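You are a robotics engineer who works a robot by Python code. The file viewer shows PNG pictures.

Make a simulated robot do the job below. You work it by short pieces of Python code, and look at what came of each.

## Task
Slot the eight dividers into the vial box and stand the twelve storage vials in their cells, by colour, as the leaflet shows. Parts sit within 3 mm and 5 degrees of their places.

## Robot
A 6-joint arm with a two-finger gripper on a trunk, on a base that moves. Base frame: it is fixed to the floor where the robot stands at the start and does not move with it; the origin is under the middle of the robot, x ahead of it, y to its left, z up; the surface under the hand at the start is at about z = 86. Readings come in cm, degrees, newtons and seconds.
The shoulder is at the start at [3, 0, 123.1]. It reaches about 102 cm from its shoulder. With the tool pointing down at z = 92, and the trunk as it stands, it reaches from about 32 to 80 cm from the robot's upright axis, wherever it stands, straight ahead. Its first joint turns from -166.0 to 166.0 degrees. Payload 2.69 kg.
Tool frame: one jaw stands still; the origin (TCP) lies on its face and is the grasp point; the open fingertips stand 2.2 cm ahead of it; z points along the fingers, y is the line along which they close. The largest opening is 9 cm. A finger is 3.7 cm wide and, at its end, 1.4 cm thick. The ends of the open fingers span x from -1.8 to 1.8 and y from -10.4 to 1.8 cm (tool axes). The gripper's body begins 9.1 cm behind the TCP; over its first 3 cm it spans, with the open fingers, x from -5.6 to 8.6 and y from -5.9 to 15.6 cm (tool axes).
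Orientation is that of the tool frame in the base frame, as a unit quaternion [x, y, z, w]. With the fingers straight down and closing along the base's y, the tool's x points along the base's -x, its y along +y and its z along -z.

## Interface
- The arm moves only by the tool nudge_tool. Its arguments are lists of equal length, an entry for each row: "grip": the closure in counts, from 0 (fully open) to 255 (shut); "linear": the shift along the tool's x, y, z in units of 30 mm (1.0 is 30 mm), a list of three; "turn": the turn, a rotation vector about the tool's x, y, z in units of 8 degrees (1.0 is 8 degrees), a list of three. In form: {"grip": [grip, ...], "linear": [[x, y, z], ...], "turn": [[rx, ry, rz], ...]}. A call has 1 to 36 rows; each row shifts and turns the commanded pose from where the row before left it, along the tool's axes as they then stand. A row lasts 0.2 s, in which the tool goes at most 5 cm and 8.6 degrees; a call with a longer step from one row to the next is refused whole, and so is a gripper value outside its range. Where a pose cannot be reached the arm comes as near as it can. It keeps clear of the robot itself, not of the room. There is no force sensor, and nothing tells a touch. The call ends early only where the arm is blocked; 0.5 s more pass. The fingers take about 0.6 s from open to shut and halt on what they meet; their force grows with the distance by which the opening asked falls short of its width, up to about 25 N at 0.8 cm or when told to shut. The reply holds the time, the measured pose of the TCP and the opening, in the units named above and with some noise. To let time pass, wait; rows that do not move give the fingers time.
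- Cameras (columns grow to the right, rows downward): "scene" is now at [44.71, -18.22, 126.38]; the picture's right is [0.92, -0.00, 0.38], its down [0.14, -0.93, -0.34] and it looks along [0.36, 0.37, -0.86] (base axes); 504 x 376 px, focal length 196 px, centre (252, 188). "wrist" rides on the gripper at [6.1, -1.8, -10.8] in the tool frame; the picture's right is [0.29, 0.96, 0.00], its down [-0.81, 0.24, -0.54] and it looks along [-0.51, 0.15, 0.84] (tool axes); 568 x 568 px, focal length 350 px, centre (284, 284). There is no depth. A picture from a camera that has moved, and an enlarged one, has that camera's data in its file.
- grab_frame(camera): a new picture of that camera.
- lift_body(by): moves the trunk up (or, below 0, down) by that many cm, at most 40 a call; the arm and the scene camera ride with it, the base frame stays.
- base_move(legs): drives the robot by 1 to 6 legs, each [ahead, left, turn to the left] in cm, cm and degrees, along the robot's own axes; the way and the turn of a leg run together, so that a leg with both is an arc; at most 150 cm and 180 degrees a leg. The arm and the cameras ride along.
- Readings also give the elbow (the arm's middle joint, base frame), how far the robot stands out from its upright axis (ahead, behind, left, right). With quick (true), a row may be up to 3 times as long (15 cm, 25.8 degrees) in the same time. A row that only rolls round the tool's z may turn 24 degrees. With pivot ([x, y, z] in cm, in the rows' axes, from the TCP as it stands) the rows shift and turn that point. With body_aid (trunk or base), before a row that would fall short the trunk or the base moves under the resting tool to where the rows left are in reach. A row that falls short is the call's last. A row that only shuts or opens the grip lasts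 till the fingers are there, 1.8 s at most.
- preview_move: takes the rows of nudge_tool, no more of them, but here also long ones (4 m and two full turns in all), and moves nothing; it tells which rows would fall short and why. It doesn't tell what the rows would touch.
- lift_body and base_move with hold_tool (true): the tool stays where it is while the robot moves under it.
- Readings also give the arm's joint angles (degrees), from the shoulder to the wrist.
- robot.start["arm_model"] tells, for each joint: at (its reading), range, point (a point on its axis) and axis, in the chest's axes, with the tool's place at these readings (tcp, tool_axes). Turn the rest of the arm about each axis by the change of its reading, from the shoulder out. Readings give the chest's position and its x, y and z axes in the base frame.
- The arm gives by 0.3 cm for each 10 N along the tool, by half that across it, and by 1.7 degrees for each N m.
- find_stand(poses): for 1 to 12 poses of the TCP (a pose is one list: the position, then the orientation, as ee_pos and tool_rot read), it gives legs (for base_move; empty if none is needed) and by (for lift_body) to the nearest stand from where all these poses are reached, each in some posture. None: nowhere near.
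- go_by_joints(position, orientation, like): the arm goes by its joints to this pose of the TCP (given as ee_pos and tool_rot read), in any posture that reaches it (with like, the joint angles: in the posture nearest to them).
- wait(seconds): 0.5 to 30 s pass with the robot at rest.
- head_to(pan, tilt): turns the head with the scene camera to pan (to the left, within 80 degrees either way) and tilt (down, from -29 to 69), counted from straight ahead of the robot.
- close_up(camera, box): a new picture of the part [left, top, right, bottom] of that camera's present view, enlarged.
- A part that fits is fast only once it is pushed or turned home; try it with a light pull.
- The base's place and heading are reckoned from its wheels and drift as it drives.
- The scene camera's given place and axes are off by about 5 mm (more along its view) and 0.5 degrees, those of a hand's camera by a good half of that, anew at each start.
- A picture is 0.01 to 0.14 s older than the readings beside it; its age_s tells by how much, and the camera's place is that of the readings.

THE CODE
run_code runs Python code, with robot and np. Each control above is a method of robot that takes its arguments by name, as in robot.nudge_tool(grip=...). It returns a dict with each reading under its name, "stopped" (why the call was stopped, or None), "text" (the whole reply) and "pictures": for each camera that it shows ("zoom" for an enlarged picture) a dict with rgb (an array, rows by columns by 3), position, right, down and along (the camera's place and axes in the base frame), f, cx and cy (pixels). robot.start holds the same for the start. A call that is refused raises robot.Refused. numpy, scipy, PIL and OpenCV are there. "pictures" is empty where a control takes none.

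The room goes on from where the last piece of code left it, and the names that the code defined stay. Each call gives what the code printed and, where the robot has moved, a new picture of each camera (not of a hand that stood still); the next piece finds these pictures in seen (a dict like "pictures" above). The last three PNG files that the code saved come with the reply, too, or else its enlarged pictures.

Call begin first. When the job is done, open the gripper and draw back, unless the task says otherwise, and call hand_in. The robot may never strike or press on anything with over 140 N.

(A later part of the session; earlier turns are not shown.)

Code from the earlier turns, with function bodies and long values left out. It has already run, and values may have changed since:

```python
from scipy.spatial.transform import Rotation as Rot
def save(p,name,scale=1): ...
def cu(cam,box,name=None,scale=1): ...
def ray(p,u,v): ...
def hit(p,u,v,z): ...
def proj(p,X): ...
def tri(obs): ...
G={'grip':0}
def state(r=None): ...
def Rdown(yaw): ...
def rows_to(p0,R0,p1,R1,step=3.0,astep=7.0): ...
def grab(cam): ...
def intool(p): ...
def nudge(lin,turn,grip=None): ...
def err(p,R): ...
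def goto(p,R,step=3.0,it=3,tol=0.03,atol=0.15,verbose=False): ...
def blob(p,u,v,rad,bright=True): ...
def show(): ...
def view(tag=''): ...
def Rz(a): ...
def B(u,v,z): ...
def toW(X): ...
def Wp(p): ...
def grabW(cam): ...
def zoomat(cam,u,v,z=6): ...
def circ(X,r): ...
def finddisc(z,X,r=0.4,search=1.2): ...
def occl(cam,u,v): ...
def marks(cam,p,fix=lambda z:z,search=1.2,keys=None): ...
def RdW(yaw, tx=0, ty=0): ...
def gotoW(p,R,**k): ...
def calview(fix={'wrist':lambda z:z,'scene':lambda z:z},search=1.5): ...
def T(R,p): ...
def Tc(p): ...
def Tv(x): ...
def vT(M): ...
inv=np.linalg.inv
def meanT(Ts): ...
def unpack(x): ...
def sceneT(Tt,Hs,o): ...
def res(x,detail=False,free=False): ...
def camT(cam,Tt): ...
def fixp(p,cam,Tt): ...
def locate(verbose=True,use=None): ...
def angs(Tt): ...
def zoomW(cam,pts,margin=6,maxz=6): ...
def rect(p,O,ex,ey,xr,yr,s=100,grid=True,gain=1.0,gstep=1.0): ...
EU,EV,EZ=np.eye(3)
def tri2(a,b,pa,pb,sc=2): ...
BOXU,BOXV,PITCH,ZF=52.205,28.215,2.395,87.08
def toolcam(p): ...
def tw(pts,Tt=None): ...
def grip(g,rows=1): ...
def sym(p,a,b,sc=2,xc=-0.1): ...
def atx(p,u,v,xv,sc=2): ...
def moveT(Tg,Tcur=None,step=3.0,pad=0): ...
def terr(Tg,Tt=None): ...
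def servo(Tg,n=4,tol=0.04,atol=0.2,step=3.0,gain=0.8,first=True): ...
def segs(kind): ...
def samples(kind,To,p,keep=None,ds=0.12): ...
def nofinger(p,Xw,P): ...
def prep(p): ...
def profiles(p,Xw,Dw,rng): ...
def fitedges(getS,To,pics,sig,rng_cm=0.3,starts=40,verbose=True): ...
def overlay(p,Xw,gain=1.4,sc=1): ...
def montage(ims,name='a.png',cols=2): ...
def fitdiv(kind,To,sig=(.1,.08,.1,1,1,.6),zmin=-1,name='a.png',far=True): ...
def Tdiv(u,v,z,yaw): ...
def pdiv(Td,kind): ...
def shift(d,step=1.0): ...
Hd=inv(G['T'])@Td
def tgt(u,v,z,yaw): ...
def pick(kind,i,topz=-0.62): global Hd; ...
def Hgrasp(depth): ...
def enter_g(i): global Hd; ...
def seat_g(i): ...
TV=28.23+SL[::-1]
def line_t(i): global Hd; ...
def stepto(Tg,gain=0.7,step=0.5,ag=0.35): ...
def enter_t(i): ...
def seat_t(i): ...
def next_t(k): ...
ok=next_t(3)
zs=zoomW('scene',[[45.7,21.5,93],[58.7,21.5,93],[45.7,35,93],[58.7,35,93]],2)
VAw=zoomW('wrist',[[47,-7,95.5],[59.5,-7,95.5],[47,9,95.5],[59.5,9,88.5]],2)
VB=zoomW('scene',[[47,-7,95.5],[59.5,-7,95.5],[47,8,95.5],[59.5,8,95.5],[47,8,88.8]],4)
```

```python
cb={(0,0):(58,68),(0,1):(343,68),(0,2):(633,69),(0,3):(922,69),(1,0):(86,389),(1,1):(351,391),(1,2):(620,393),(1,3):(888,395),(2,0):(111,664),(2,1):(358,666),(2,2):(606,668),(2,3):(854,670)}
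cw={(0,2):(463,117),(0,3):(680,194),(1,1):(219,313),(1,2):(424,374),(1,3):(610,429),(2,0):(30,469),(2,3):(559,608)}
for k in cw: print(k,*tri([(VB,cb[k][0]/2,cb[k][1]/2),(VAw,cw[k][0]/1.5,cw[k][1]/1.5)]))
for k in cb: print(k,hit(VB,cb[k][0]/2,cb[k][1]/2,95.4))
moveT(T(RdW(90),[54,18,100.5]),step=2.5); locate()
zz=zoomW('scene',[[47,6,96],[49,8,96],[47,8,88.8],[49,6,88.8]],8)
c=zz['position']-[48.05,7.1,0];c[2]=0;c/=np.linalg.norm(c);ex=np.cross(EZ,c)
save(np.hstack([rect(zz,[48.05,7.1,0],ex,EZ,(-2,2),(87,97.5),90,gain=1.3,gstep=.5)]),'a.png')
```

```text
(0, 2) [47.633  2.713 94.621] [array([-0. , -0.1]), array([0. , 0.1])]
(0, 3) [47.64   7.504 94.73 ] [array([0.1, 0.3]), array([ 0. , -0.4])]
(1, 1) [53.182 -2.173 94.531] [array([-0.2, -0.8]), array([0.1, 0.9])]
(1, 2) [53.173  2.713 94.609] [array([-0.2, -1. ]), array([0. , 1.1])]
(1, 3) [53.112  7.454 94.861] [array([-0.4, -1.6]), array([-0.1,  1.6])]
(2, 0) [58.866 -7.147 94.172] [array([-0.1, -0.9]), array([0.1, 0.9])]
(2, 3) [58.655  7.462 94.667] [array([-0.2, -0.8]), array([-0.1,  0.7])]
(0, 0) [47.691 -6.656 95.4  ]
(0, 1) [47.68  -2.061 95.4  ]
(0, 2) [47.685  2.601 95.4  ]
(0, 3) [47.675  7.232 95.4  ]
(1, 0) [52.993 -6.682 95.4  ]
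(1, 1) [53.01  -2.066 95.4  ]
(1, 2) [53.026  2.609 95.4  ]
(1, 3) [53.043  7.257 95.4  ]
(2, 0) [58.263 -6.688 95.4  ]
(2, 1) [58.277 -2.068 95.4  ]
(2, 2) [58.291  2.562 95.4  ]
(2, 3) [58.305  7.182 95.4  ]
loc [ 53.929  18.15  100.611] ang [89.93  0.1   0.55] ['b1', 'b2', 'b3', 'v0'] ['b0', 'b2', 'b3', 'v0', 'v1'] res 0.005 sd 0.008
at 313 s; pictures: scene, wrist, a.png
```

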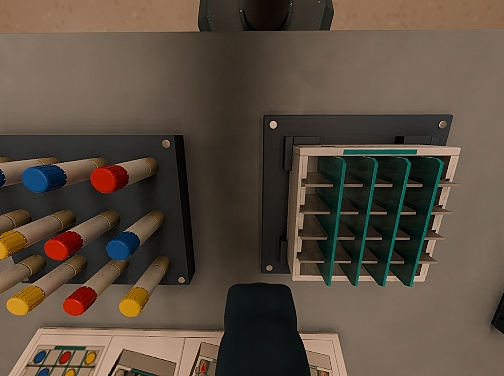

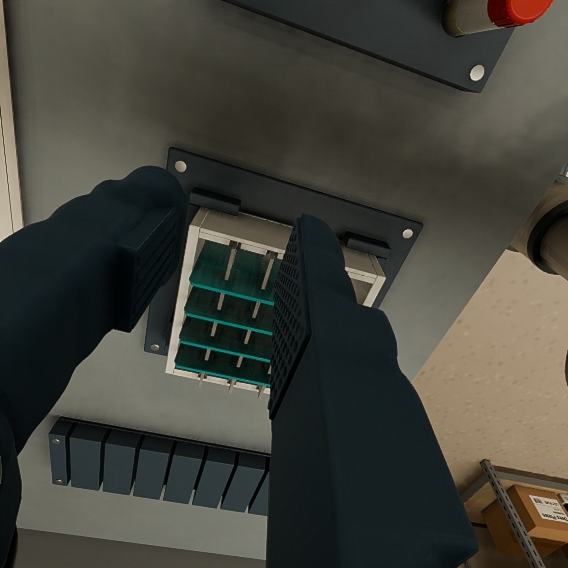

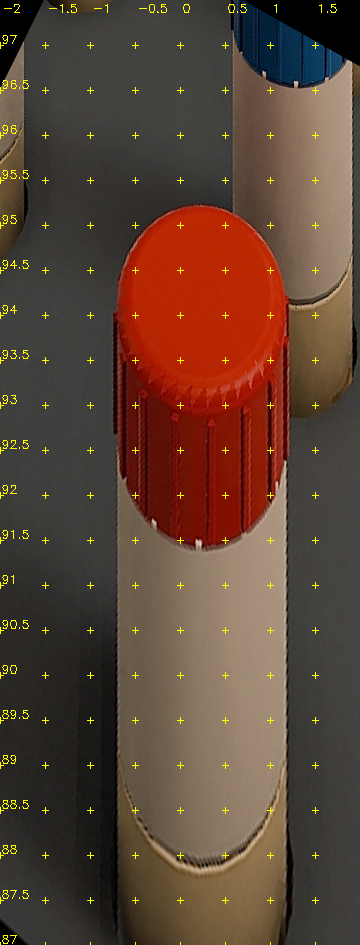

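```python
VR=dict(rb=0.9,rt=0.88,zt=-0.06,rc=0.9,hc=1.6,L=8.0)
def vsamples(To,p,zlo=-5.0,keep=None,bottom=False):
    # frame: origin at the middle of the cap's top, z up
    c=(inv(To)@np.r_[p['position'],1])[:3];d=np.hypot(c[0],c[1]);a0=np.arctan2(c[1],c[0]);P=[];Dn=[]
    def arc(r,z,angs):
        for a in angs: P.append([r*np.cos(a),r*np.sin(a),z]);Dn.append([-np.sin(a),np.cos(a),0])
    if d>2.5:
        da=np.arccos(VR['rb']/d)
        for s in (-1,1):
            for z in np.arange(-VR['hc']-.3,zlo,-0.12):
                P.append([VR['rb']*np.cos(a0+s*da),VR['rb']*np.sin(a0+s*da),z]);Dn.append([0,0,1])
        arc(VR['rc'],-VR['hc'],a0+np.linspace(-da+.3,da-.3,20))
        arc(VR['rt'],VR['zt'],a0+np.linspace(da+.15,2*np.pi-da-.15,36))
        if bottom: arc(VR['rb']-.02,-VR['L']+.03,a0+np.linspace(-da+.3,da-.3,20))
    else: arc(VR['rt']+.02,VR['zt']-.05,np.linspace(0,2*np.pi,50))
    P=np.array(P);Dn=np.array(Dn,float);Xw=tw(P,To);uv=proj(p,Xw);h,w=p['rgb'].shape[:2]
    ok=(uv[:,0]>6)&(uv[:,0]<w-6)&(uv[:,1]>6)&(uv[:,1]<h-6)
    if keep: ok&=keep(p,Xw,P)
    return P[ok],Dn[ok]
def nof2(p,Xw,P):
    uv=proj(p,Xw);f0,c0=(349.8,(284,284)) if p['cam']=='wrist' else (196.4,(252,188))
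    uv=(uv-[p['cx'],p['cy']])/p['f']*f0+c0
    return np.array([not occl(p['cam'],u,v) for u,v in uv])
def vzoom(cam,To,zlo=-5.5): return zoomW(cam,tw([[a,b,z] for a in(-1,1) for b in(-1,1) for z in (0,zlo)],To),3)
def fitvial(To,pics,sig=(.12,.12,.1,.8,.8,1e-3),zlo=-5.0,name='a.png',keep=nof2,bottom=False,verbose=True):
    gs=lambda Tn,p:vsamples(Tn,p,zlo,keep,bottom)
    Tn=fitedges(gs,To,pics,sig,rng_cm=0.35,verbose=verbose)
    if name: montage([overlay(p,tw(gs(Tn,p)[0],Tn).reshape(-1,3)) if len(gs(Tn,p)[0]) else p['rgb'] for p in pics],name)
    return Tn
def pv(Tv_): print('  vial top',Tv_[:3,3],'lean',np.degrees(Tv_[:2,2]).round(2))
VP={(i,j):np.array([47.65+5.5*i,-6.92+4.8*j,94.62]) for i in range(3) for j in range(4)}
To=T(np.eye(3),VP[0,3]);z1=vzoom('scene',To)
for rb,rt,hc in [(0.9,0.88,1.6),(0.88,0.88,1.6),(0.86,0.88,1.6)]:
    VR.update(rb=rb,rt=rt,hc=hc);Tn=fitvial(To,[z1,VB,VAw]);pv(Tn)
c=z1['position']-Tn[:3,3];c[2]=0;c/=np.linalg.norm(c);ex=np.cross(EZ,c)
save(rect(z1,Tn[:3,3],ex,EZ,(-1.5,1.5),(-7,1.5),120,gain=1.3,gstep=.5),'b.png')
```

```text
fit [ 0.038 -0.012  0.197  0.27   0.054 -0.   ] inl ['87/108 0.006', '70/108 0.006', '35/50 0.009']
  vial top [47.688  7.468 94.817] lean [ 0.05 -0.27]
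  fit [ 0.043 -0.025  0.212  2.404  0.754  0.   ] inl ['87/108 0.006', '70/108 0.014', '34/50 0.010']
  vial top [47.693  7.455 94.832] lean [ 0.75 -2.4 ]
  fit [ 0.037 -0.014  0.199  0.678 -0.446 -0.   ] inl ['63/108 0.007', '65/108 0.013', '35/50 0.008']
  vial top [47.687  7.466 94.819] lean [-0.45 -0.68]
at 313 s; pictures: a.png, b.png
```

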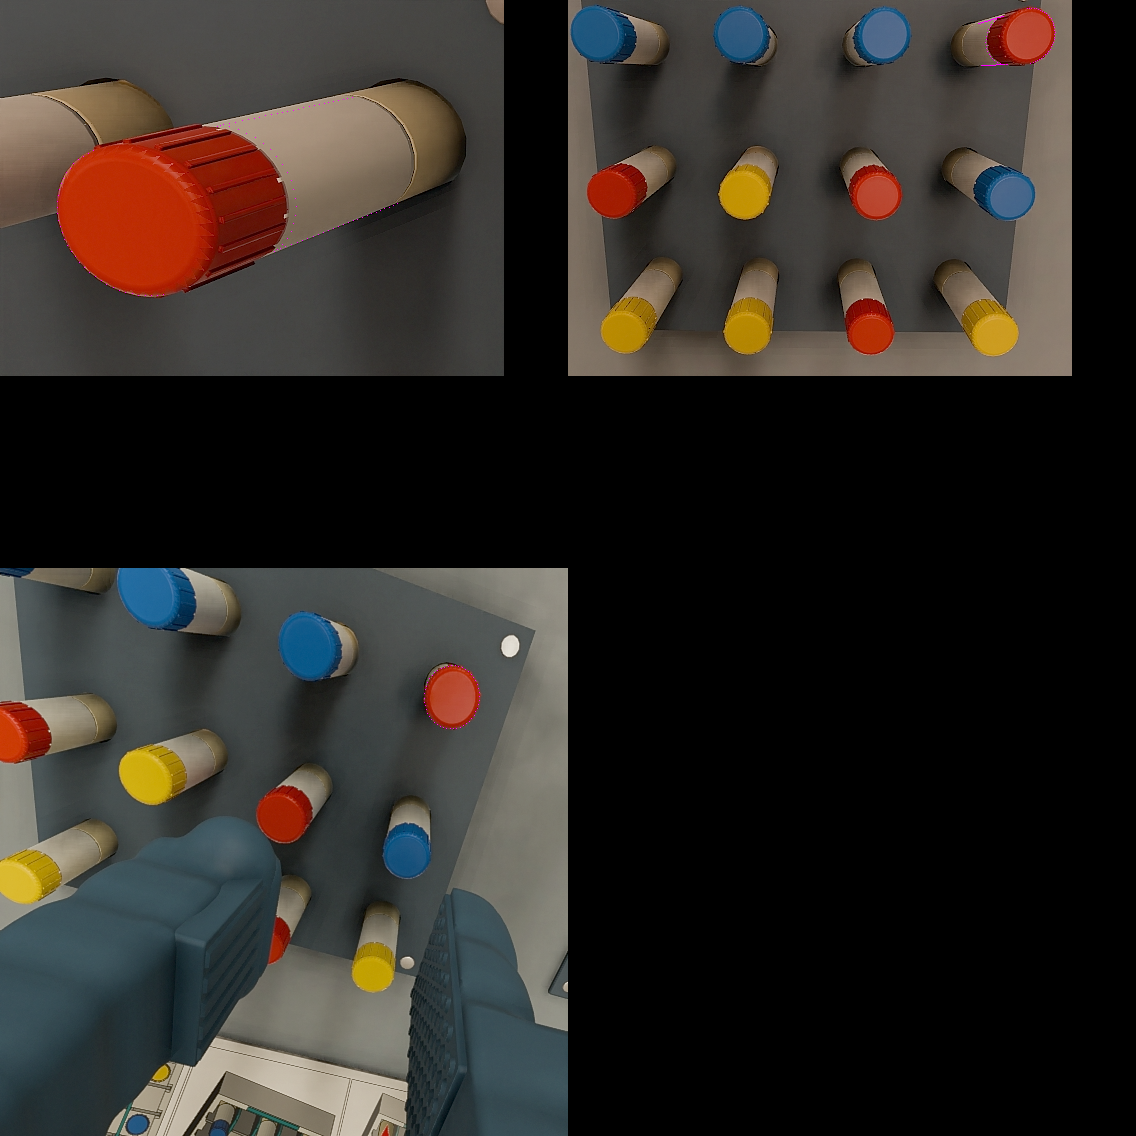

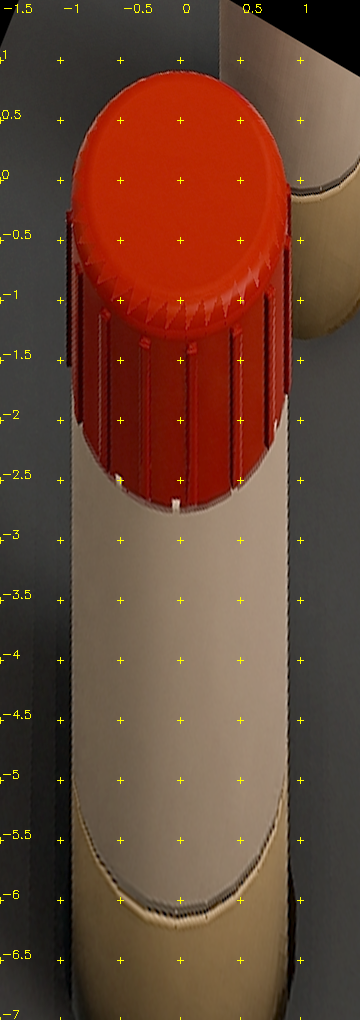

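```python
VR.update(rb=0.9,rt=0.88,hc=1.65)
COL={(0,0):'B',(0,1):'B',(0,2):'B',(0,3):'R',(1,0):'R',(1,1):'Y',(1,2):'R',(1,3):'B',(2,0):'Y',(2,1):'Y',(2,2):'R',(2,3):'Y'}
for (i,j) in VP:
    To=T(np.eye(3),[53.156+5.5*(i-1),0.283+4.8*(j-1.5),94.8])
    Tn=fitvial(To,[VB],sig=(.1,.1,1e-3,.05,.05,1e-3),name=None,verbose=False,zlo=-4)
    VP[i,j]=Tn[:3,3];print((i,j),COL[i,j],Tn[:3,3],Tn[:3,3]-To[:3,3])
def cell(r,c): return np.array([BOXU+(2-r)*PITCH,BOXV+(2-c)*PITCH])
def rrect(p,x0,x1,y0,y1,rad):
    cx,cy=(x0+x1)/2,(y0+y1)/2;q=np.abs(p-[cx,cy])-[(x1-x0)/2-rad,(y1-y0)/2-rad]
    return np.linalg.norm(np.maximum(q,0))+min(max(q),0)-rad
def clear(rc,others,yaw,xo):
    R=Rdown(yaw)[:2,:2];m=9
    for o in others:
        p=R.T@(cell(*o)-cell(*rc))+[xo,-0.85]
        m=min(m,rrect(p,-1.95,1.8,0,1.75,.3)-.93,rrect(p,-1.95,1.8,-4.3,-1.8,.3)-.93)
    return m
order=[('R',(0,0)),('R',(0,2)),('R',(2,4)),('R',(4,2)),('Y',(1,3)),('Y',(0,4)),('Y',(3,1)),('Y',(4,0)),('B',(1,1)),('B',(2,0)),('B',(3,3)),('B',(4,4))]
done=[]
for col,rc in order:
    out=[]
    for xo in (0,.4,-.4,.8,-.8):
        cs=[(round(clear(rc,done,y,xo),2),-abs(y-90),y) for y in range(-135,181,5)]
        b=max(cs);out.append((xo,b[2],b[0]))
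    print(col,rc,out,'at 90/0:',round(clear(rc,done,90,0),2),round(clear(rc,done,0,0),2));done.append(rc)
```

```text
(0, 0) B [47.648 -6.957 94.8  ] [-0.008 -0.04  -0.   ]
(0, 1) B [47.666 -2.101 94.8  ] [ 0.01   0.016 -0.   ]
(0, 2) B [47.673  2.693 94.8  ] [ 0.017  0.01  -0.   ]
(0, 3) R [47.674  7.536 94.8  ] [ 0.018  0.053 -0.   ]
(1, 0) R [53.194 -6.972 94.8  ] [ 0.038 -0.055  0.   ]
(1, 1) Y [53.187 -2.13  94.8  ] [ 0.031 -0.013 -0.   ]
(1, 2) R [53.214  2.682 94.8  ] [ 0.058 -0.001 -0.   ]
(1, 3) B [53.158  7.465 94.8  ] [ 0.002 -0.018 -0.   ]
(2, 0) Y [58.729 -6.98  94.8  ] [ 0.073 -0.063  0.   ]
(2, 1) Y [58.662 -2.14  94.8  ] [ 0.006 -0.023 -0.   ]
(2, 2) R [58.638  2.653 94.8  ] [-0.018 -0.03  -0.   ]
(2, 3) Y [58.757  7.522 94.8  ] [0.101 0.039 0.   ]
R (0, 0) [(0, 90, 9), (0.4, 90, 9), (-0.4, 90, 9), (0.8, 90, 9), (-0.8, 90, 9)] at 90/0: 9 9
R (0, 2) [(0, -90, np.float64(2.26)), (0.4, -90, np.float64(2.64)), (-0.4, 90, np.float64(2.49)), (0.8, -90, np.float64(3.02)), (-0.8, 90, np.float64(2.87))] at 90/0: 2.11 1.26
R (2, 4) [(0, -135, np.float64(4.17)), (0.4, -135, np.float64(4.56)), (-0.4, 45, np.float64(4.41)), (0.8, -135, np.float64(4.95)), (-0.8, 45, np.float64(4.8))] at 90/0: 2.31 2.78
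R (4, 2) [(0, 135, np.float64(4.17)), (0.4, 135, np.float64(4.56)), (-0.4, -45, np.float64(4.41)), (0.8, 135, np.float64(4.95)), (-0.8, -45, np.float64(4.8))] at 90/0: 2.45 2.31
Y (1, 3) [(0, 45, np.float64(0.85)), (0.4, 45, np.float64(0.53)), (-0.4, 45, np.float64(0.65)), (0.8, 45, np.float64(0.25)), (-0.8, 45, np.float64(0.35))] at 90/0: -0.48 -0.48
Y (0, 4) [(0, -40, np.float64(0.83)), (0.4, -40, np.float64(1.18)), (-0.4, 130, np.float64(1.05)), (0.8, -40, np.float64(1.51)), (-0.8, 130, np.float64(1.39))] at 90/0: -0.48 -0.33
Y (3, 1) [(0, 45, np.float64(0.98)), (0.4, 45, np.float64(1.33)), (-0.4, -135, np.float64(1.2)), (0.8, 45, np.float64(1.69)), (-0.8, -135, np.float64(1.56))] at 90/0: -0.33 -0.34
Y (4, 0) [(0, 135, np.float64(0.95)), (0.4, 135, np.float64(1.3)), (-0.4, -50, np.float64(1.06)), (0.8, 135, np.float64(1.67)), (-0.8, -50, np.float64(1.43))] at 90/0: -0.33 -0.49
B (1, 1) [(0, -45, np.float64(-0.14)), (0.4, 180, np.float64(0.06)), (-0.4, 0, np.float64(-0.09)), (0.8, 180, np.float64(0.46)), (-0.8, 0, np.float64(0.31))] at 90/0: -0.48 -0.49
B (2, 0) [(0, 135, np.float64(-0.14)), (0.4, 90, np.float64(0.07)), (-0.4, -90, np.float64(-0.08)), (0.8, 90, np.float64(0.41)), (-0.8, -90, np.float64(0.32))] at 90/0: -0.33 -0.48
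B (3, 3) [(0, -45, np.float64(0.82)), (0.4, -45, np.float64(0.49)), (-0.4, -45, np.float64(0.61)), (0.8, -45, np.float64(0.21)), (-0.8, -45, np.float64(0.31))] at 90/0: -0.48 -0.48
B (4, 4) [(0, -130, np.float64(0.83)), (0.4, -130, np.float64(1.18)), (-0.4, 40, np.float64(1.05)), (0.8, -130, np.float64(1.51)), (-0.8, 40, np.float64(1.39))] at 90/0: -0.48 -0.48
at 313 s; pictures: none, as the robot has not moved
```

```python
ZV=94.78
def vtool(P,yaw,xo,yo,zo):
    # tool pose that has the vial's top P at (xo,yo,zo) in the tool frame
    R=RdW(yaw);return T(R,np.array(P,float)-R@[xo,yo,zo])
def step2(Tg,gain=.8,step=.7,ag=.4):
    e,a=terr(Tg)
    ok=moveT(T(Rot.from_rotvec(np.radians(a*ag)).as_matrix()@G['T'][:3,:3],G['T'][:3,3]+e*[gain,gain,1]),step=step)
    locate(False);e,a=terr(Tg);print('  z %.2f'%G['T'][2,3],'err',e,a.round(2),'n',sum(len(v) for v in G['m'].values()))
    return ok,e
def vapproach(k,xo=-0.08,topz=-0.3,yaw=90):
    P=VP[k].copy();P[2]=ZV
    if G['T'][2,3]<99: shift([0,0,99-G['T'][2,3]],1.5)
    if G['grip']!=185: grip(185)
    if not moveT(vtool(P,yaw,xo,-1.2,4.6),step=2.5): return
    locate()
    for zo in (2.8,1.3,topz):
        ok,e=step2(vtool(P,yaw,xo,-1.2,zo))
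        if not ok or np.abs(e).max()>0.35: print('off');return
        if zo==2.8 and np.abs(e[:2]).max()>.12: step2(vtool(P,yaw,xo,-1.2,zo))
    Tg=vtool(P,yaw,xo,-0.92,topz)
    for i in range(3):
        ok,e=step2(Tg,gain=.85)
        if np.abs(e[:2]).max()<0.08 and abs(e[2])<0.15: break
    return True
print(vapproach((0,3)),G['w'])
To=T(np.eye(3),np.r_[VP[0,3][:2],ZV]);zw=vzoom('wrist',To);save(overlay(zw,tw(vsamples(To,zw)[0],To)),'a.png',1.5)
```

```text
loc [46.772  7.332 99.085] ang [89.93  0.12 -0.4 ] ['b0', 'r0', 'r1'] ['b2', 'b3', 'v0', 'v3'] res 0.010 sd 0.006
  z 97.61 err [-0.091  0.165 -0.027] [-0.2  -0.05  0.04] n 6
  z 97.65 err [ 0.061  0.069 -0.073] [-0.16 -0.    0.08] n 7
  z 96.18 err [ 0.037 -0.124 -0.104] [-0.2  -0.05  0.06] n 6
  z 94.26 err [ 0.092 -0.074  0.216] [ 0.24 -0.19  0.07] n 5
  z 94.51 err [ 0.022 -0.027 -0.025] [ 0.31 -0.1   0.05] n 5
True 2.51
at 319 s; pictures: scene, wrist, a.png
```

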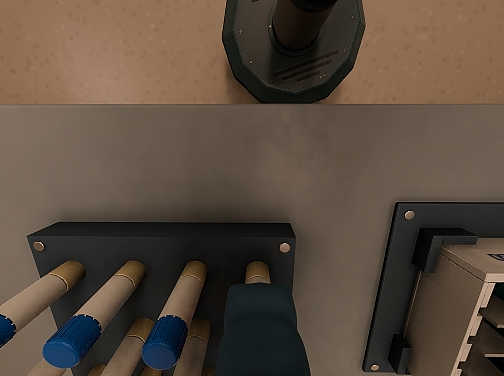

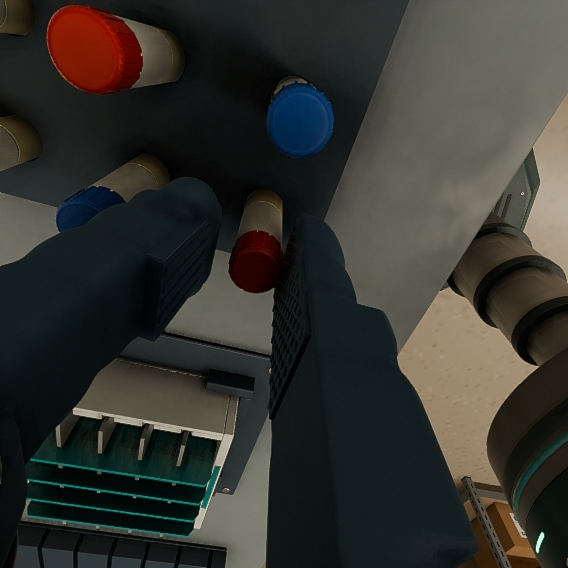

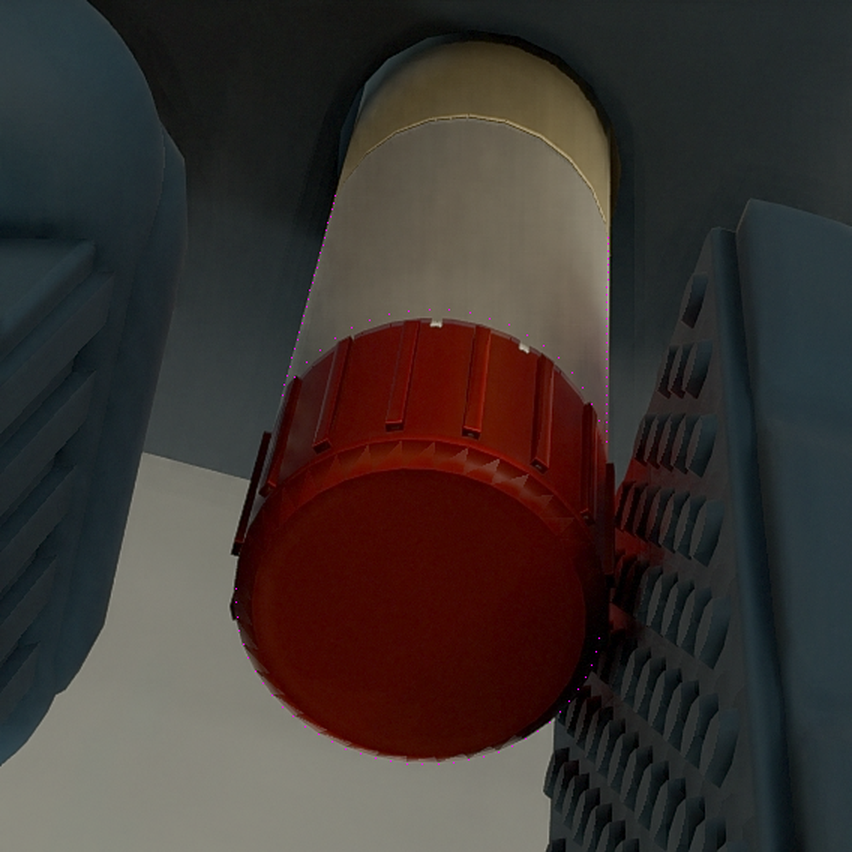

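```python
def vgrab(k):
    global Hd
    print('width',grip(219,2))
    if not 1.5<G['w']<2.0: print('BAD GRIP');return
    locate(False)
    Hd=inv(G['T'])@T(np.eye(3),np.r_[VP[k][:2],ZV]);Hd[1,3]=-0.85
    shift([0,0,2.6],0.5); shift([0,0,7.2],1.5); print('w',G['w'])
    locate()
    return G['w']>1.5
print(vgrab((0,3)))
To=G['T']@Hd
zw=vzoom('wrist',To,-8.5);zs=vzoom('scene',To,-8.5)
Tn=fitvial(To,[zw,zs],sig=(.1,.1,.1,1,1,1e-3),zlo=-7);pv(Tn);print(inv(G['T'])@Tn)
ims=[]
for z in (zw,zs):
    c=z['position']-Tn[:3,3];c-=Tn[:3,2]*(c@Tn[:3,2]);c/=np.linalg.norm(c);ex=np.cross(Tn[:3,2],c)
    ims.append(rect(z,Tn[:3,3]+c*.9,ex,Tn[:3,2],(-1.5,1.5),(-9.5,0),100,gain=1.3,gstep=.5))
save(np.hstack(ims),'b.png')
```

```text
width 1.68
w 1.68
loc [ 46.675   7.392 104.368] ang [89.97 -0.11  0.3 ] ['b0', 'r0', 'r1', 'v0'] ['b0', 'b2', 'b3', 'v0', 'v3'] res 0.023 sd 0.008
True
  fit [-0.041 -0.041  0.023  0.007 -0.93   0.   ] inl ['87/127 0.005', '35/35 0.003']
  vial top [ 47.484   7.392 104.671] lean [-1.04  0.05]
[[-0.001 -1.     0.004  0.   ]
 [-1.     0.001  0.02  -0.809]
 [-0.02  -0.004 -1.    -0.304]
 [ 0.     0.     0.     1.   ]]
at 323 s; pictures: scene, wrist, a.png, b.png
```

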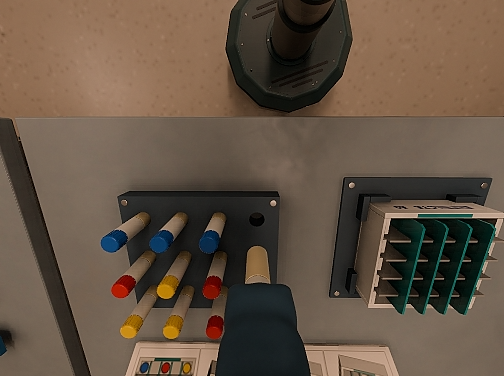

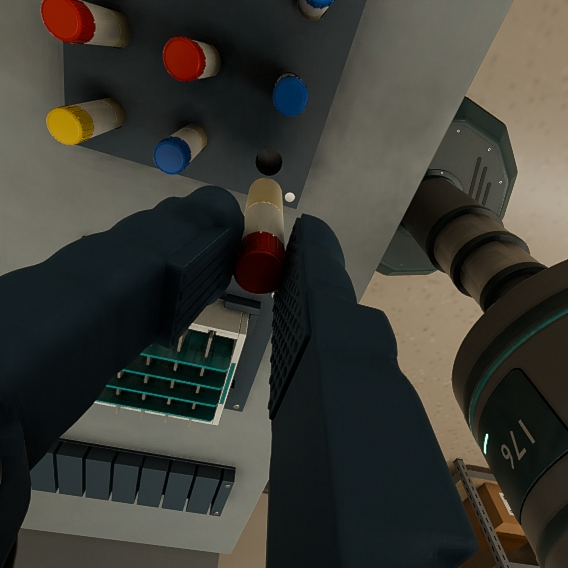

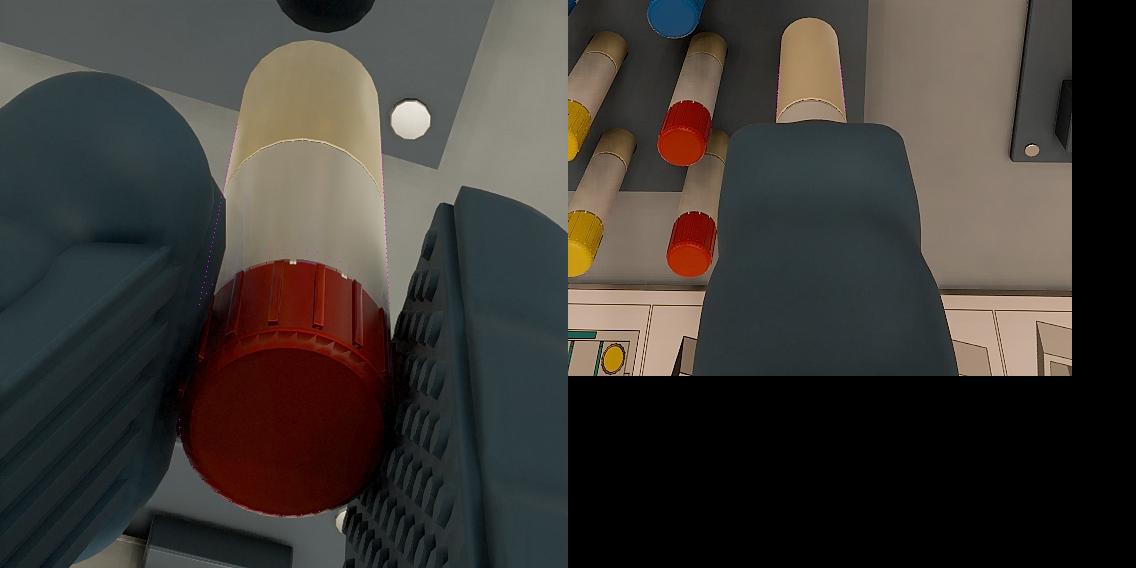

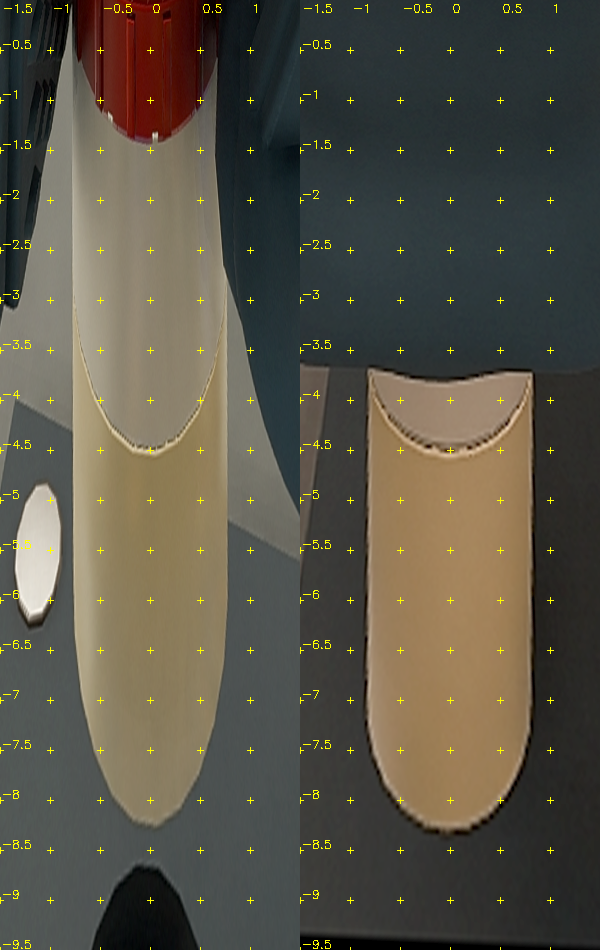

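```python
VR.update(hc=1.45,L=8.33)
TL=T(np.eye(3),[0,0,VR['L']])
def keepv(p,Xw,P):
    ok=nof2(p,Xw,P)
    if p['cam']=='wrist':
        t=tw(Xw,inv(p['Tt'])); ok&=~((t[:,1]<-1.45)&(t[:,2]<5.0))&~((t[:,1]>-0.15)&(t[:,2]<0.5))
    return ok
def inhand(Htop,name='a.png',zlo=-8.1,bottom=True):
    To=G['T']@Htop
    pics=[vzoom('wrist',To,-8.5),zoomW('scene',tw([[a,b,z] for a in(-1.5,1.5) for b in(-1.5,1.5) for z in (-3,-8.5)],To),3)]
    Tn=fitvial(To,pics,sig=(.12,.12,.1,1,1,1e-3),zlo=zlo,keep=keepv,bottom=bottom,name=name)
    H=inv(G['T'])@Tn;ax=H[:3,2]
    rv=np.cross([0,0,-1.],ax);R=Rot.from_rotvec(rv).as_matrix()@np.diag([-1.,1,-1])
    H=T(R,H[:3,3]);Hb=H@inv(TL)
    print('  in hand top',H[:3,3],'foot',Hb[:3,3]);return Hb
Hd=inhand(inv(G['T'])@Tn)
def vline(rc,yaw,zc=96.3):
    u,v=cell(*rc)
    if not moveT(tgt(u,v,zc,yaw),step=2.5): return
    locate()
    for z in (94.6,93.5):
        ok,e=stepto(tgt(u,v,z,yaw),gain=.85,step=.8,ag=.6)
        if not ok: return
    for i in range(3):
        if np.abs(e[:2]).max()<0.07: break
        ok,e=stepto(tgt(u,v,93.5,yaw),gain=.7)
    return np.abs(e[:2]).max()<0.13
print(vline((0,0),90))
H2=inhand(Hd@TL)
```

```text
fit [-0.015  0.021 -0.031 -0.149 -0.127  0.   ] inl ['122/124 0.003', '72/72 0.005']
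  in hand top [-0.021 -0.795 -0.272] foot [-0.036 -0.981  8.056]
loc [ 56.097  32.984 104.441] ang [89.94 -1.3  -0.38] ['b0'] ['b0', 'b1', 'b3', 'r0', 'r1', 'v0', 'v1'] res 0.008 sd 0.008
  at z 94.63 err [ 0.071 -0.042 -0.028] [-0.07 -0.08  0.07] w 1.68 n 7
  at z 93.63 err [ 0.046  0.055 -0.135] [-0.09 -0.07  0.05] w 1.68 n 6
True
  fit [0.012 0.005 0.003 0.062 0.098 0.   ] inl ['120/124 0.003', '70/73 0.008']
  in hand top [-0.033 -0.79  -0.275] foot [-0.034 -0.967  8.053]
at 327 s; pictures: scene, wrist, a.png
```

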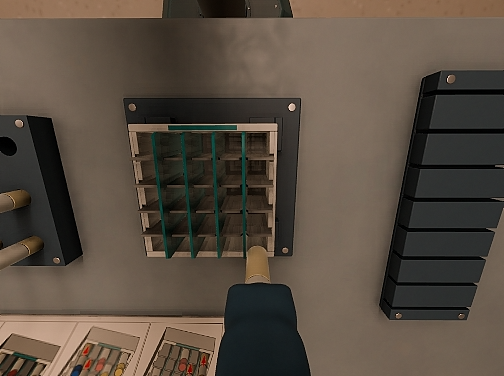

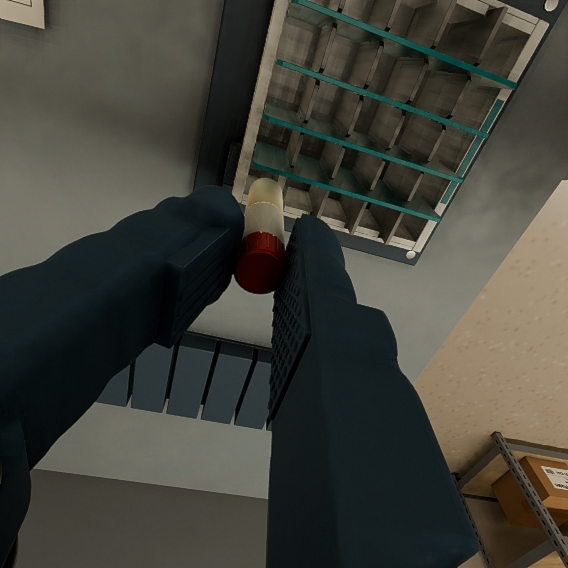

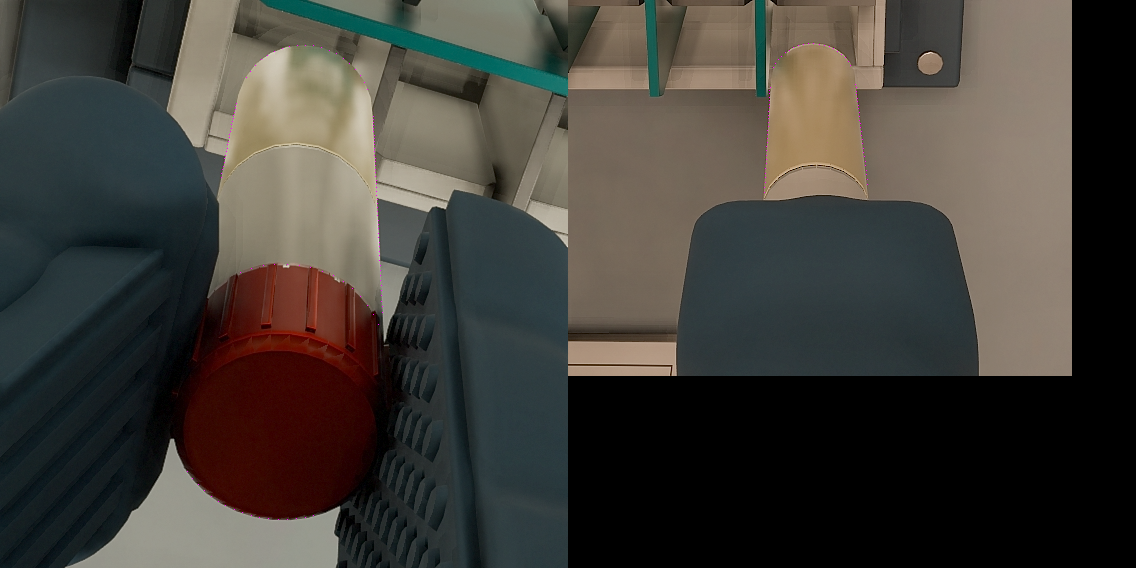

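```python
def vinsert(rc,yaw):
    u,v=cell(*rc);zl=max(87.1,95.45-Hd[2,3])
    for z in (92.7,91.9,90.8,89.4,88.2,zl):
        ok,e=stepto(tgt(u,v,z,yaw),gain=.7)
        if not ok or e[2]<-0.35 or G['w']<1.5: print('blocked');return
        if z==90.8:
            H2=inhand(Hd@TL,zlo=-5,bottom=False,name=None)
            if abs((H2@TL)[2,3]-(Hd@TL)[2,3])>0.15: print('slipped');return
    return True
def vrelease(rc):
    print('open',grip(193,3))
    shift(G['T'][:3,1]*0.15); shift([0,0,2.8],.7); locate(False)
    To=T(np.eye(3),np.r_[cell(*rc),95.4])
    Tn=fitvial(To,[vzoom('wrist',To,-3)],sig=(.12,.12,1e-3,.02,.02,1e-3),zlo=-2.2,keep=nof2,name=None);print('  placed, off by',Tn[:3,3]-To[:3,3])
    shift([0,0,2],2)
    return True
ok=vinsert((0,0),90)
if ok: vrelease((0,0))
locate();To=T(np.eye(3),np.r_[cell(0,0),95.4])
Tn=fitvial(To,[vzoom('wrist',To,-4),vzoom('scene',To,-4)],zlo=-2.6);pv(Tn);print(To[:3,3])
```

```text
at z 92.66 err [ 0.018 -0.13   0.044] [-0.06 -0.06  0.08] w 1.68 n 6
  at z 91.79 err [0.037 0.103 0.106] [-0.08 -0.06  0.06] w 1.68 n 5
  at z 90.78 err [ 0.008 -0.016  0.02 ] [-0.04 -0.12  0.07] w 1.68 n 5
  fit [ 0.035  0.016 -0.021 -0.048  0.5    0.   ] inl ['51/55 0.003', '3/3 0.001']
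  in hand top [-0.056 -0.779 -0.251] foot [ 0.002 -0.972  8.076]
  at z 89.49 err [-0.061  0.093 -0.088] [-0.06  0.37 -0.44] w 1.68 n 4
  at z 88.06 err [0.061 0.059 0.138] [ 0.22  0.11 -0.08] w 1.68 n 3
  at z 87.52 err [-0.108  0.003 -0.122] [ 0.23  0.15 -0.11] w 1.68 n 3
open 2.18
  fit [ 0.016  0.122  0.    -0.001  0.     0.   ] inl ['44/64 0.013']
  placed, off by [0.016 0.122 0.   ]
loc [ 56.147  33.107 100.377] ang [90.09 -1.07  0.29] [] ['b0', 'b1', 'b3', 'r0', 'v1'] res 0.003 sd 0.008
  fit [0.053 0.003 0.254 0.65  0.372 0.   ] inl ['62/72 0.010', '31/36 0.008']
  vial top [57.048 33.008 95.654] lean [ 0.37 -0.65]
[56.995 33.005 95.4  ]
at 336 s; pictures: scene, wrist, a.png
```

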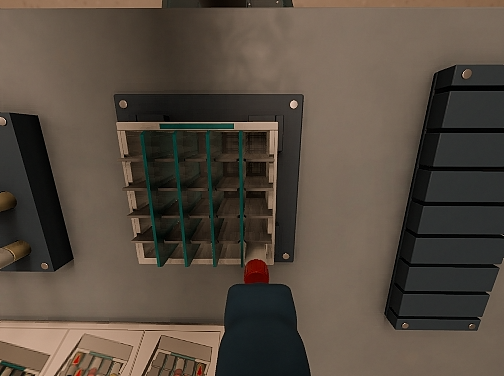

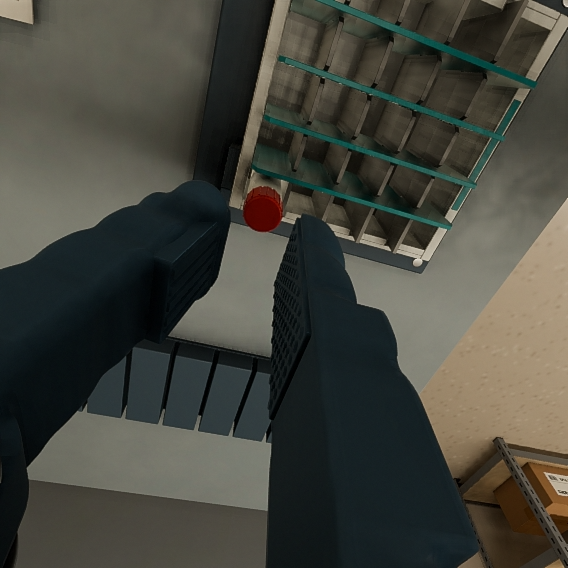

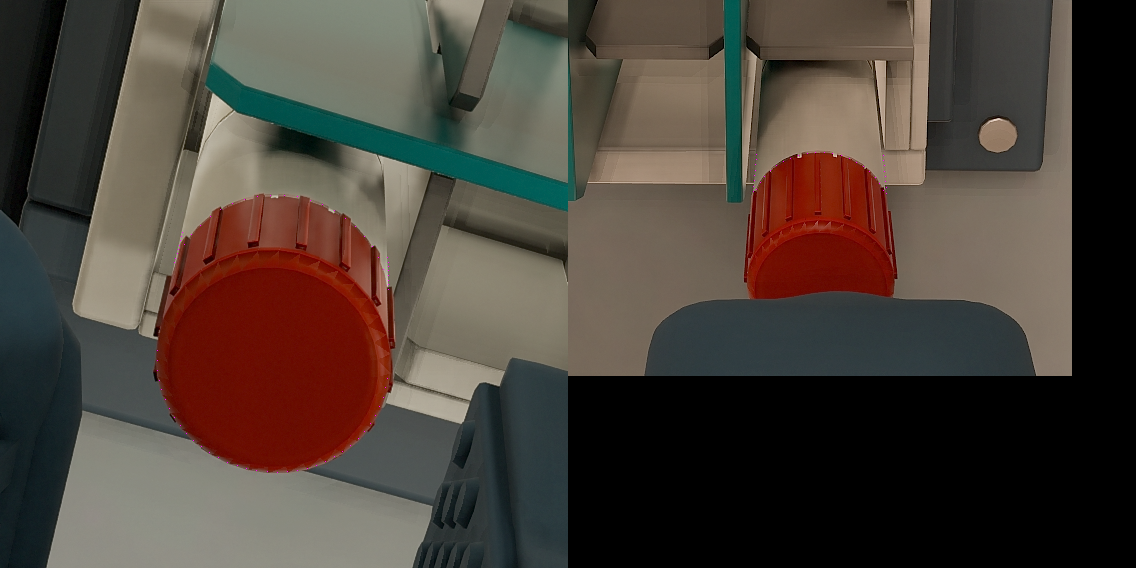

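```python
ZS=95.65
def vgrab(k):
    global Hd
    print('width',grip(219,2))
    if not 1.5<G['w']<2.0: print('BAD GRIP');return
    locate(False)
    Hd=inv(G['T'])@T(np.eye(3),np.r_[VP[k][:2],ZV]);Hd[1,3]=-0.8
    Hd[:3,:3]=Rot.from_rotvec([np.radians(1.2),0,0]).as_matrix()@np.diag([-1.,1,-1])
    shift([0,0,2.8],0.5); shift([0,0,7.8],1.5); print('w',G['w'])
    locate()
    if G['w']<1.5: return
    Hd=inhand(Hd)
    return True
def vline(rc,yaw,zc=97.0):
    u,v=cell(*rc)
    if not moveT(tgt(u,v,zc,yaw),step=2.5): return
    locate()
    D=G['T']@Hd
    if np.abs(D[:2,3]-[u,v]).max()>0.2: stepto(tgt(u,v,96.4,yaw),gain=.85,step=.8,ag=.6)
    for z in (95.0,93.8):
        ok,e=stepto(tgt(u,v,z,yaw),gain=.85,step=.8,ag=.6)
        if not ok: return
    for i in range(4):
        if np.abs(e[:2]).max()<0.08: break
        ok,e=stepto(tgt(u,v,93.8,yaw),gain=.6)
    return np.abs(e[:2]).max()<0.13
def vinsert(rc,yaw):
    u,v=cell(*rc);zl=max(ZS-VR['L']+0.05,95.45-Hd[2,3])
    for z in (92.9,92.0,90.9,89.5,88.2,zl):
        ok,e=stepto(tgt(u,v,z,yaw),gain=.6)
        if not ok or e[2]<-0.35 or G['w']<1.5: print('blocked');return
        if z==90.9:
            H2=inhand(Hd@TL,zlo=-5,bottom=False,name=None)
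            if abs((H2@TL)[2,3]-(Hd@TL)[2,3])>0.15: print('slipped');return
    return True
def vrelease(rc):
    print('open',grip(193,3))
    shift(G['T'][:3,1]*0.15); shift([0,0,3.0],.7); shift([0,0,2.5],2); locate(False)
    To=T(np.eye(3),np.r_[cell(*rc),ZS])
    Tn=fitvial(To,[vzoom('wrist',To,-4),vzoom('scene',To,-4)],zlo=-2.6);print('  placed, off by',Tn[:3,3]-To[:3,3]);pv(Tn)
    return True
def dovial(k,rc,yaw,xo=-0.08,finish=True):
    if not vapproach(k,xo,topz=-0.2): return 'approach'
    if not vgrab(k): return 'grab'
    if not vline(rc,yaw): return 'line'
    if not finish: return 'lined up'
    if not vinsert(rc,yaw): return 'insert'
    vrelease(rc); return 'done'
print(dovial((1,2),(0,2),90))
```

```text
loc [52.134  2.503 99.24 ] ang [90.12 -0.33 -0.56] ['b1', 'r0'] ['b2', 'b3', 'v0', 'v3'] res 0.010 sd 0.007
  z 97.72 err [ 0.034  0.034 -0.139] [0.16 0.05 0.36] n 6
  z 96.08 err [-0.07   0.019 -0.003] [ 0.1  -0.09 -0.13] n 6
  z 94.48 err [ 0.002 -0.077  0.096] [ 0.14 -0.07 -0.13] n 5
  z 94.62 err [ 0.158 -0.003 -0.038] [ 0.15 -0.08 -0.12] n 5
  z 94.63 err [ 0.033  0.064 -0.046] [ 0.11 -0.08 -0.12] n 6
width 1.67
w 1.67
loc [ 52.291   2.655 105.076] ang [89.63 -0.2   0.07] ['b1', 'r0', 'r1'] ['b2', 'b3', 'v0', 'v3'] res 0.013 sd 0.008
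  fit [ 0.05   0.006 -0.006  0.506  0.948 -0.   ] inl ['121/124 0.002', '76/76 0.006']
  in hand top [-0.142 -0.794 -0.106] foot [-0.004 -0.895  8.222]
loc [ 55.874  27.956 105.617] ang [90.01 -0.59 -0.8 ] ['b3'] ['b0', 'b2', 'b3', 'r0', 'v0', 'v1'] res 0.010 sd 0.011
  at z 96.35 err [0.011 0.042 0.051] [-0.05  0.09 -0.  ] w 1.67 n 7
  at z 95.01 err [-0.082 -0.019 -0.005] [-0.05  0.12 -0.01] w 1.67 n 7
  at z 93.90 err [-0.023 -0.006 -0.098] [-0.05  0.16 -0.02] w 1.67 n 7
  at z 92.75 err [-0.089 -0.042  0.153] [-0.04  0.03 -0.02] w 1.67 n 6
  at z 92.00 err [ 0.025 -0.083  0.001] [-0.02 -0.01 -0.02] w 1.67 n 5
  at z 90.96 err [ 0.071  0.045 -0.056] [-0.03 -0.07 -0.02] w 1.67 n 5
  fit [ 0.067  0.012 -0.061 -0.114  0.946  0.   ] inl ['55/56 0.005', '7/7 0.002']
  in hand top [-0.208 -0.783 -0.044] foot [ 0.067 -0.9    8.281]
  at z 89.39 err [-0.013 -0.036  0.108] [-0.02 -0.13 -0.  ] w 1.67 n 5
  at z 88.35 err [-0.072 -0.055 -0.152] [-0.04 -0.06 -0.01] w 1.67 n 3
  at z 87.38 err [ 0.02  -0.064 -0.01 ] [-0.04 -0.1  -0.02] w 1.67 n 3
open 2.14
  fit [-0.026  0.083 -0.02   0.01   0.057  0.   ] inl ['58/72 0.010', '41/48 0.009']
  placed, off by [-0.026  0.083 -0.02 ]
  vial top [56.969 28.298 95.63 ] lean [ 0.06 -0.01]
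done
at 362 s; pictures: scene, wrist, a.png
```

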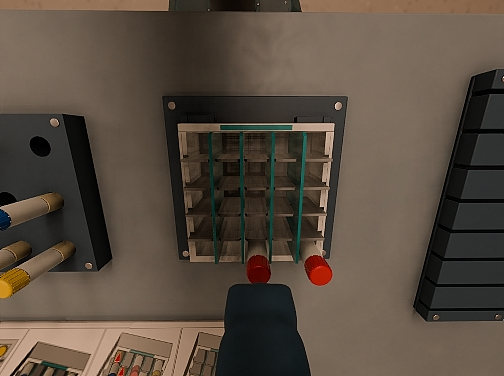

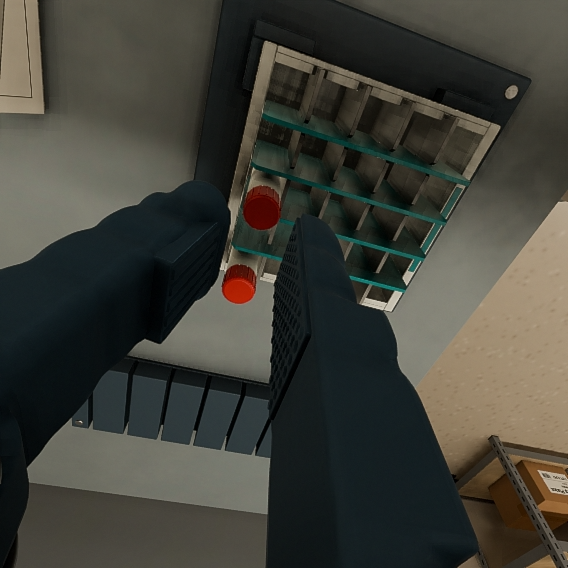

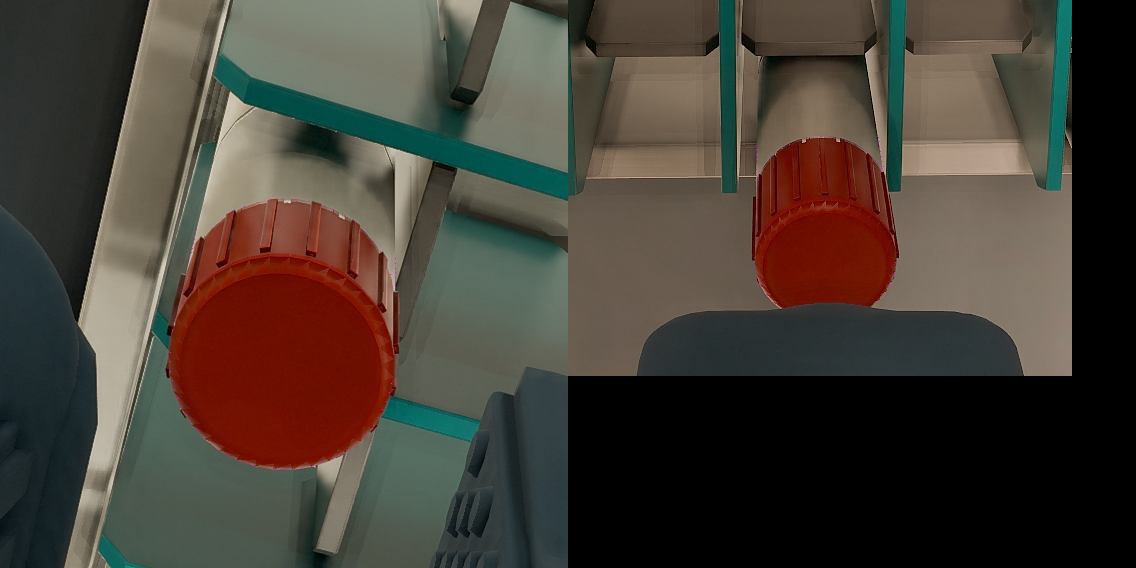

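```python
ZV=94.74
r=dovial((2,2),(2,4),90);print(r)
if r=='done': print(dovial((1,0),(4,2),90))
```

```text
loc [57.583  2.764 99.373] ang [90.27  0.07 -0.11] ['b1', 'b2', 'v0'] ['b2', 'b3', 'v0', 'v3'] res 0.009 sd 0.008
  z 97.45 err [-0.043  0.174  0.088] [-0.03  0.08 -0.21] n 7
  z 97.53 err [-0.096  0.012  0.007] [ 0.    0.1  -0.23] n 7
  z 96.03 err [0.133 0.055 0.006] [-0.05  0.02  0.27] n 7
  z 94.55 err [-0.023  0.073 -0.007] [-0.07 -0.06  0.26] n 7
  z 94.54 err [-0.022  0.019  0.004] [-0.   -0.03 -0.06] n 6
width 1.67
w 1.67
loc [ 57.644   2.879 105.044] ang [90.27 -0.15 -0.11] ['b1', 'v0'] ['b2', 'b3', 'v0', 'v3'] res 0.005 sd 0.012
  fit [ 0.072  0.007  0.017  0.506  0.807 -0.   ] inl ['120/122 0.002', '74/74 0.006']
  in hand top [-0.121 -0.793 -0.182] foot [-0.004 -0.894  8.147]
loc [ 51.413  23.188 105.083] ang [89.86 -0.52 -0.34] ['b2', 'b3'] ['b0', 'b2', 'b3', 'r0', 'v0', 'v1'] res 0.011 sd 0.011
  at z 95.14 err [-0.043  0.166 -0.144] [-0.25  0.06  0.14] w 1.67 n 7
  at z 93.75 err [0.052 0.032 0.047] [-0.23 -0.02  0.14] w 1.67 n 7
  at z 92.93 err [-0.119 -0.017 -0.031] [ 0.24 -0.06  0.13] w 1.67 n 6
  at z 91.93 err [-0.039  0.028  0.07 ] [ 0.25 -0.12  0.13] w 1.67 n 6
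  at z 91.08 err [ 0.128  0.019 -0.177] [ 0.23 -0.05  0.14] w 1.67 n 6
  fit [ 0.068  0.017 -0.093 -0.002  0.416  0.   ] inl ['53/54 0.003', '3/6 0.010']
  in hand top [-0.187 -0.777 -0.088] foot [-0.01  -0.878  8.24 ]
  at z 89.52 err [-0.085 -0.175 -0.022] [-0.24 -0.13 -0.39] w 1.67 n 6
  at z 88.11 err [-0.034  0.033  0.094] [0.24 0.24 0.12] w 1.67 n 6
  at z 87.44 err [ 0.005  0.106 -0.075] [-0.08 -0.02 -0.07] w 1.67 n 6
open 2.17
  fit [ 0.001 -0.103  0.005  0.307  0.079  0.   ] inl ['58/72 0.011', '36/45 0.005']
  placed, off by [ 0.001 -0.103  0.005]
  vial top [52.206 23.322 95.655] lean [ 0.08 -0.31]
done
loc [52.217 -7.135 99.432] ang [90.21 -0.25 -0.26] ['v2', 'v3'] ['b2', 'v0', 'v3'] res 0.004 sd 0.010
  z 97.52 err [-0.037 -0.131  0.019] [-0.18 -0.24 -0.19] n 4
  z 97.44 err [-0.008 -0.082  0.096] [0.28 0.27 0.29] n 4
  z 96.03 err [0.05  0.034 0.009] [ 0.17  0.03 -0.08] n 4
  z 94.52 err [0.033 0.027 0.022] [0.22 0.1  0.01] n 3
  z 94.53 err [0.028 0.11  0.008] [-0.29 -0.06  0.06] n 4
  z 94.55 err [ 0.047  0.011 -0.006] [-0.07 -0.02 -0.02] n 4
width 1.69
w 1.69
loc [ 52.265  -6.951 105.07 ] ang [90.05 -0.13 -0.16] ['b0', 'b1', 'b2', 'r0', 'v2', 'v3'] ['b2', 'b3', 'v0', 'v2', 'v3'] res 0.033 sd 0.009
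  fit [0.142 0.006 0.026 0.769 0.484 0.   ] inl ['117/120 0.003', '74/74 0.005']
  in hand top [-0.16  -0.794 -0.255] foot [-0.089 -0.856  8.075]
loc [ 46.563  28.055 105.03 ] ang [90.09 -0.18 -0.04] ['b3', 'r1'] ['b0', 'b1', 'b3', 'r0', 'v0', 'v1'] res 0.007 sd 0.007
  at z 94.97 err [-0.001  0.063  0.027] [-0.14  0.03 -0.04] w 1.69 n 7
  at z 93.97 err [-0.017  0.098 -0.173] [-0.14  0.11 -0.06] w 1.69 n 7
  at z 93.79 err [0.005 0.029 0.007] [-0.09  0.07 -0.02] w 1.69 n 7
  at z 92.83 err [-0.046 -0.078  0.074] [-0.08  0.07 -0.04] w 1.69 n 7
  at z 92.04 err [-0.055 -0.045 -0.039] [-0.11  0.05 -0.04] w 1.69 n 7
  at z 90.97 err [ 0.003  0.005 -0.067] [-0.13  0.07 -0.04] w 1.69 n 7
  fit [ 0.04   0.013 -0.029 -0.076  0.499 -0.   ] inl ['45/52 0.004', '2/4 0.006']
  in hand top [-0.2   -0.781 -0.225] foot [-0.057 -0.855  8.103]
  at z 89.39 err [0.056 0.012 0.113] [ 0.39 -0.07 -0.05] w 1.69 n 7
  at z 88.10 err [-0.032  0.064  0.101] [ 0.38 -0.11 -0.06] w 1.69 n 6
  at z 87.35 err [0.072 0.035 0.028] [-0.14 -0.12 -0.07] w 1.69 n 6
open 2.14
  fit [-0.16  -0.059  0.021 -0.149 -0.408  0.   ] inl ['55/72 0.011', '42/49 0.005']
  placed, off by [-0.16  -0.059  0.021]
  vial top [47.255 28.156 95.671] lean [-0.41  0.15]
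done
at 414 s; pictures: scene, wrist, a.png
```

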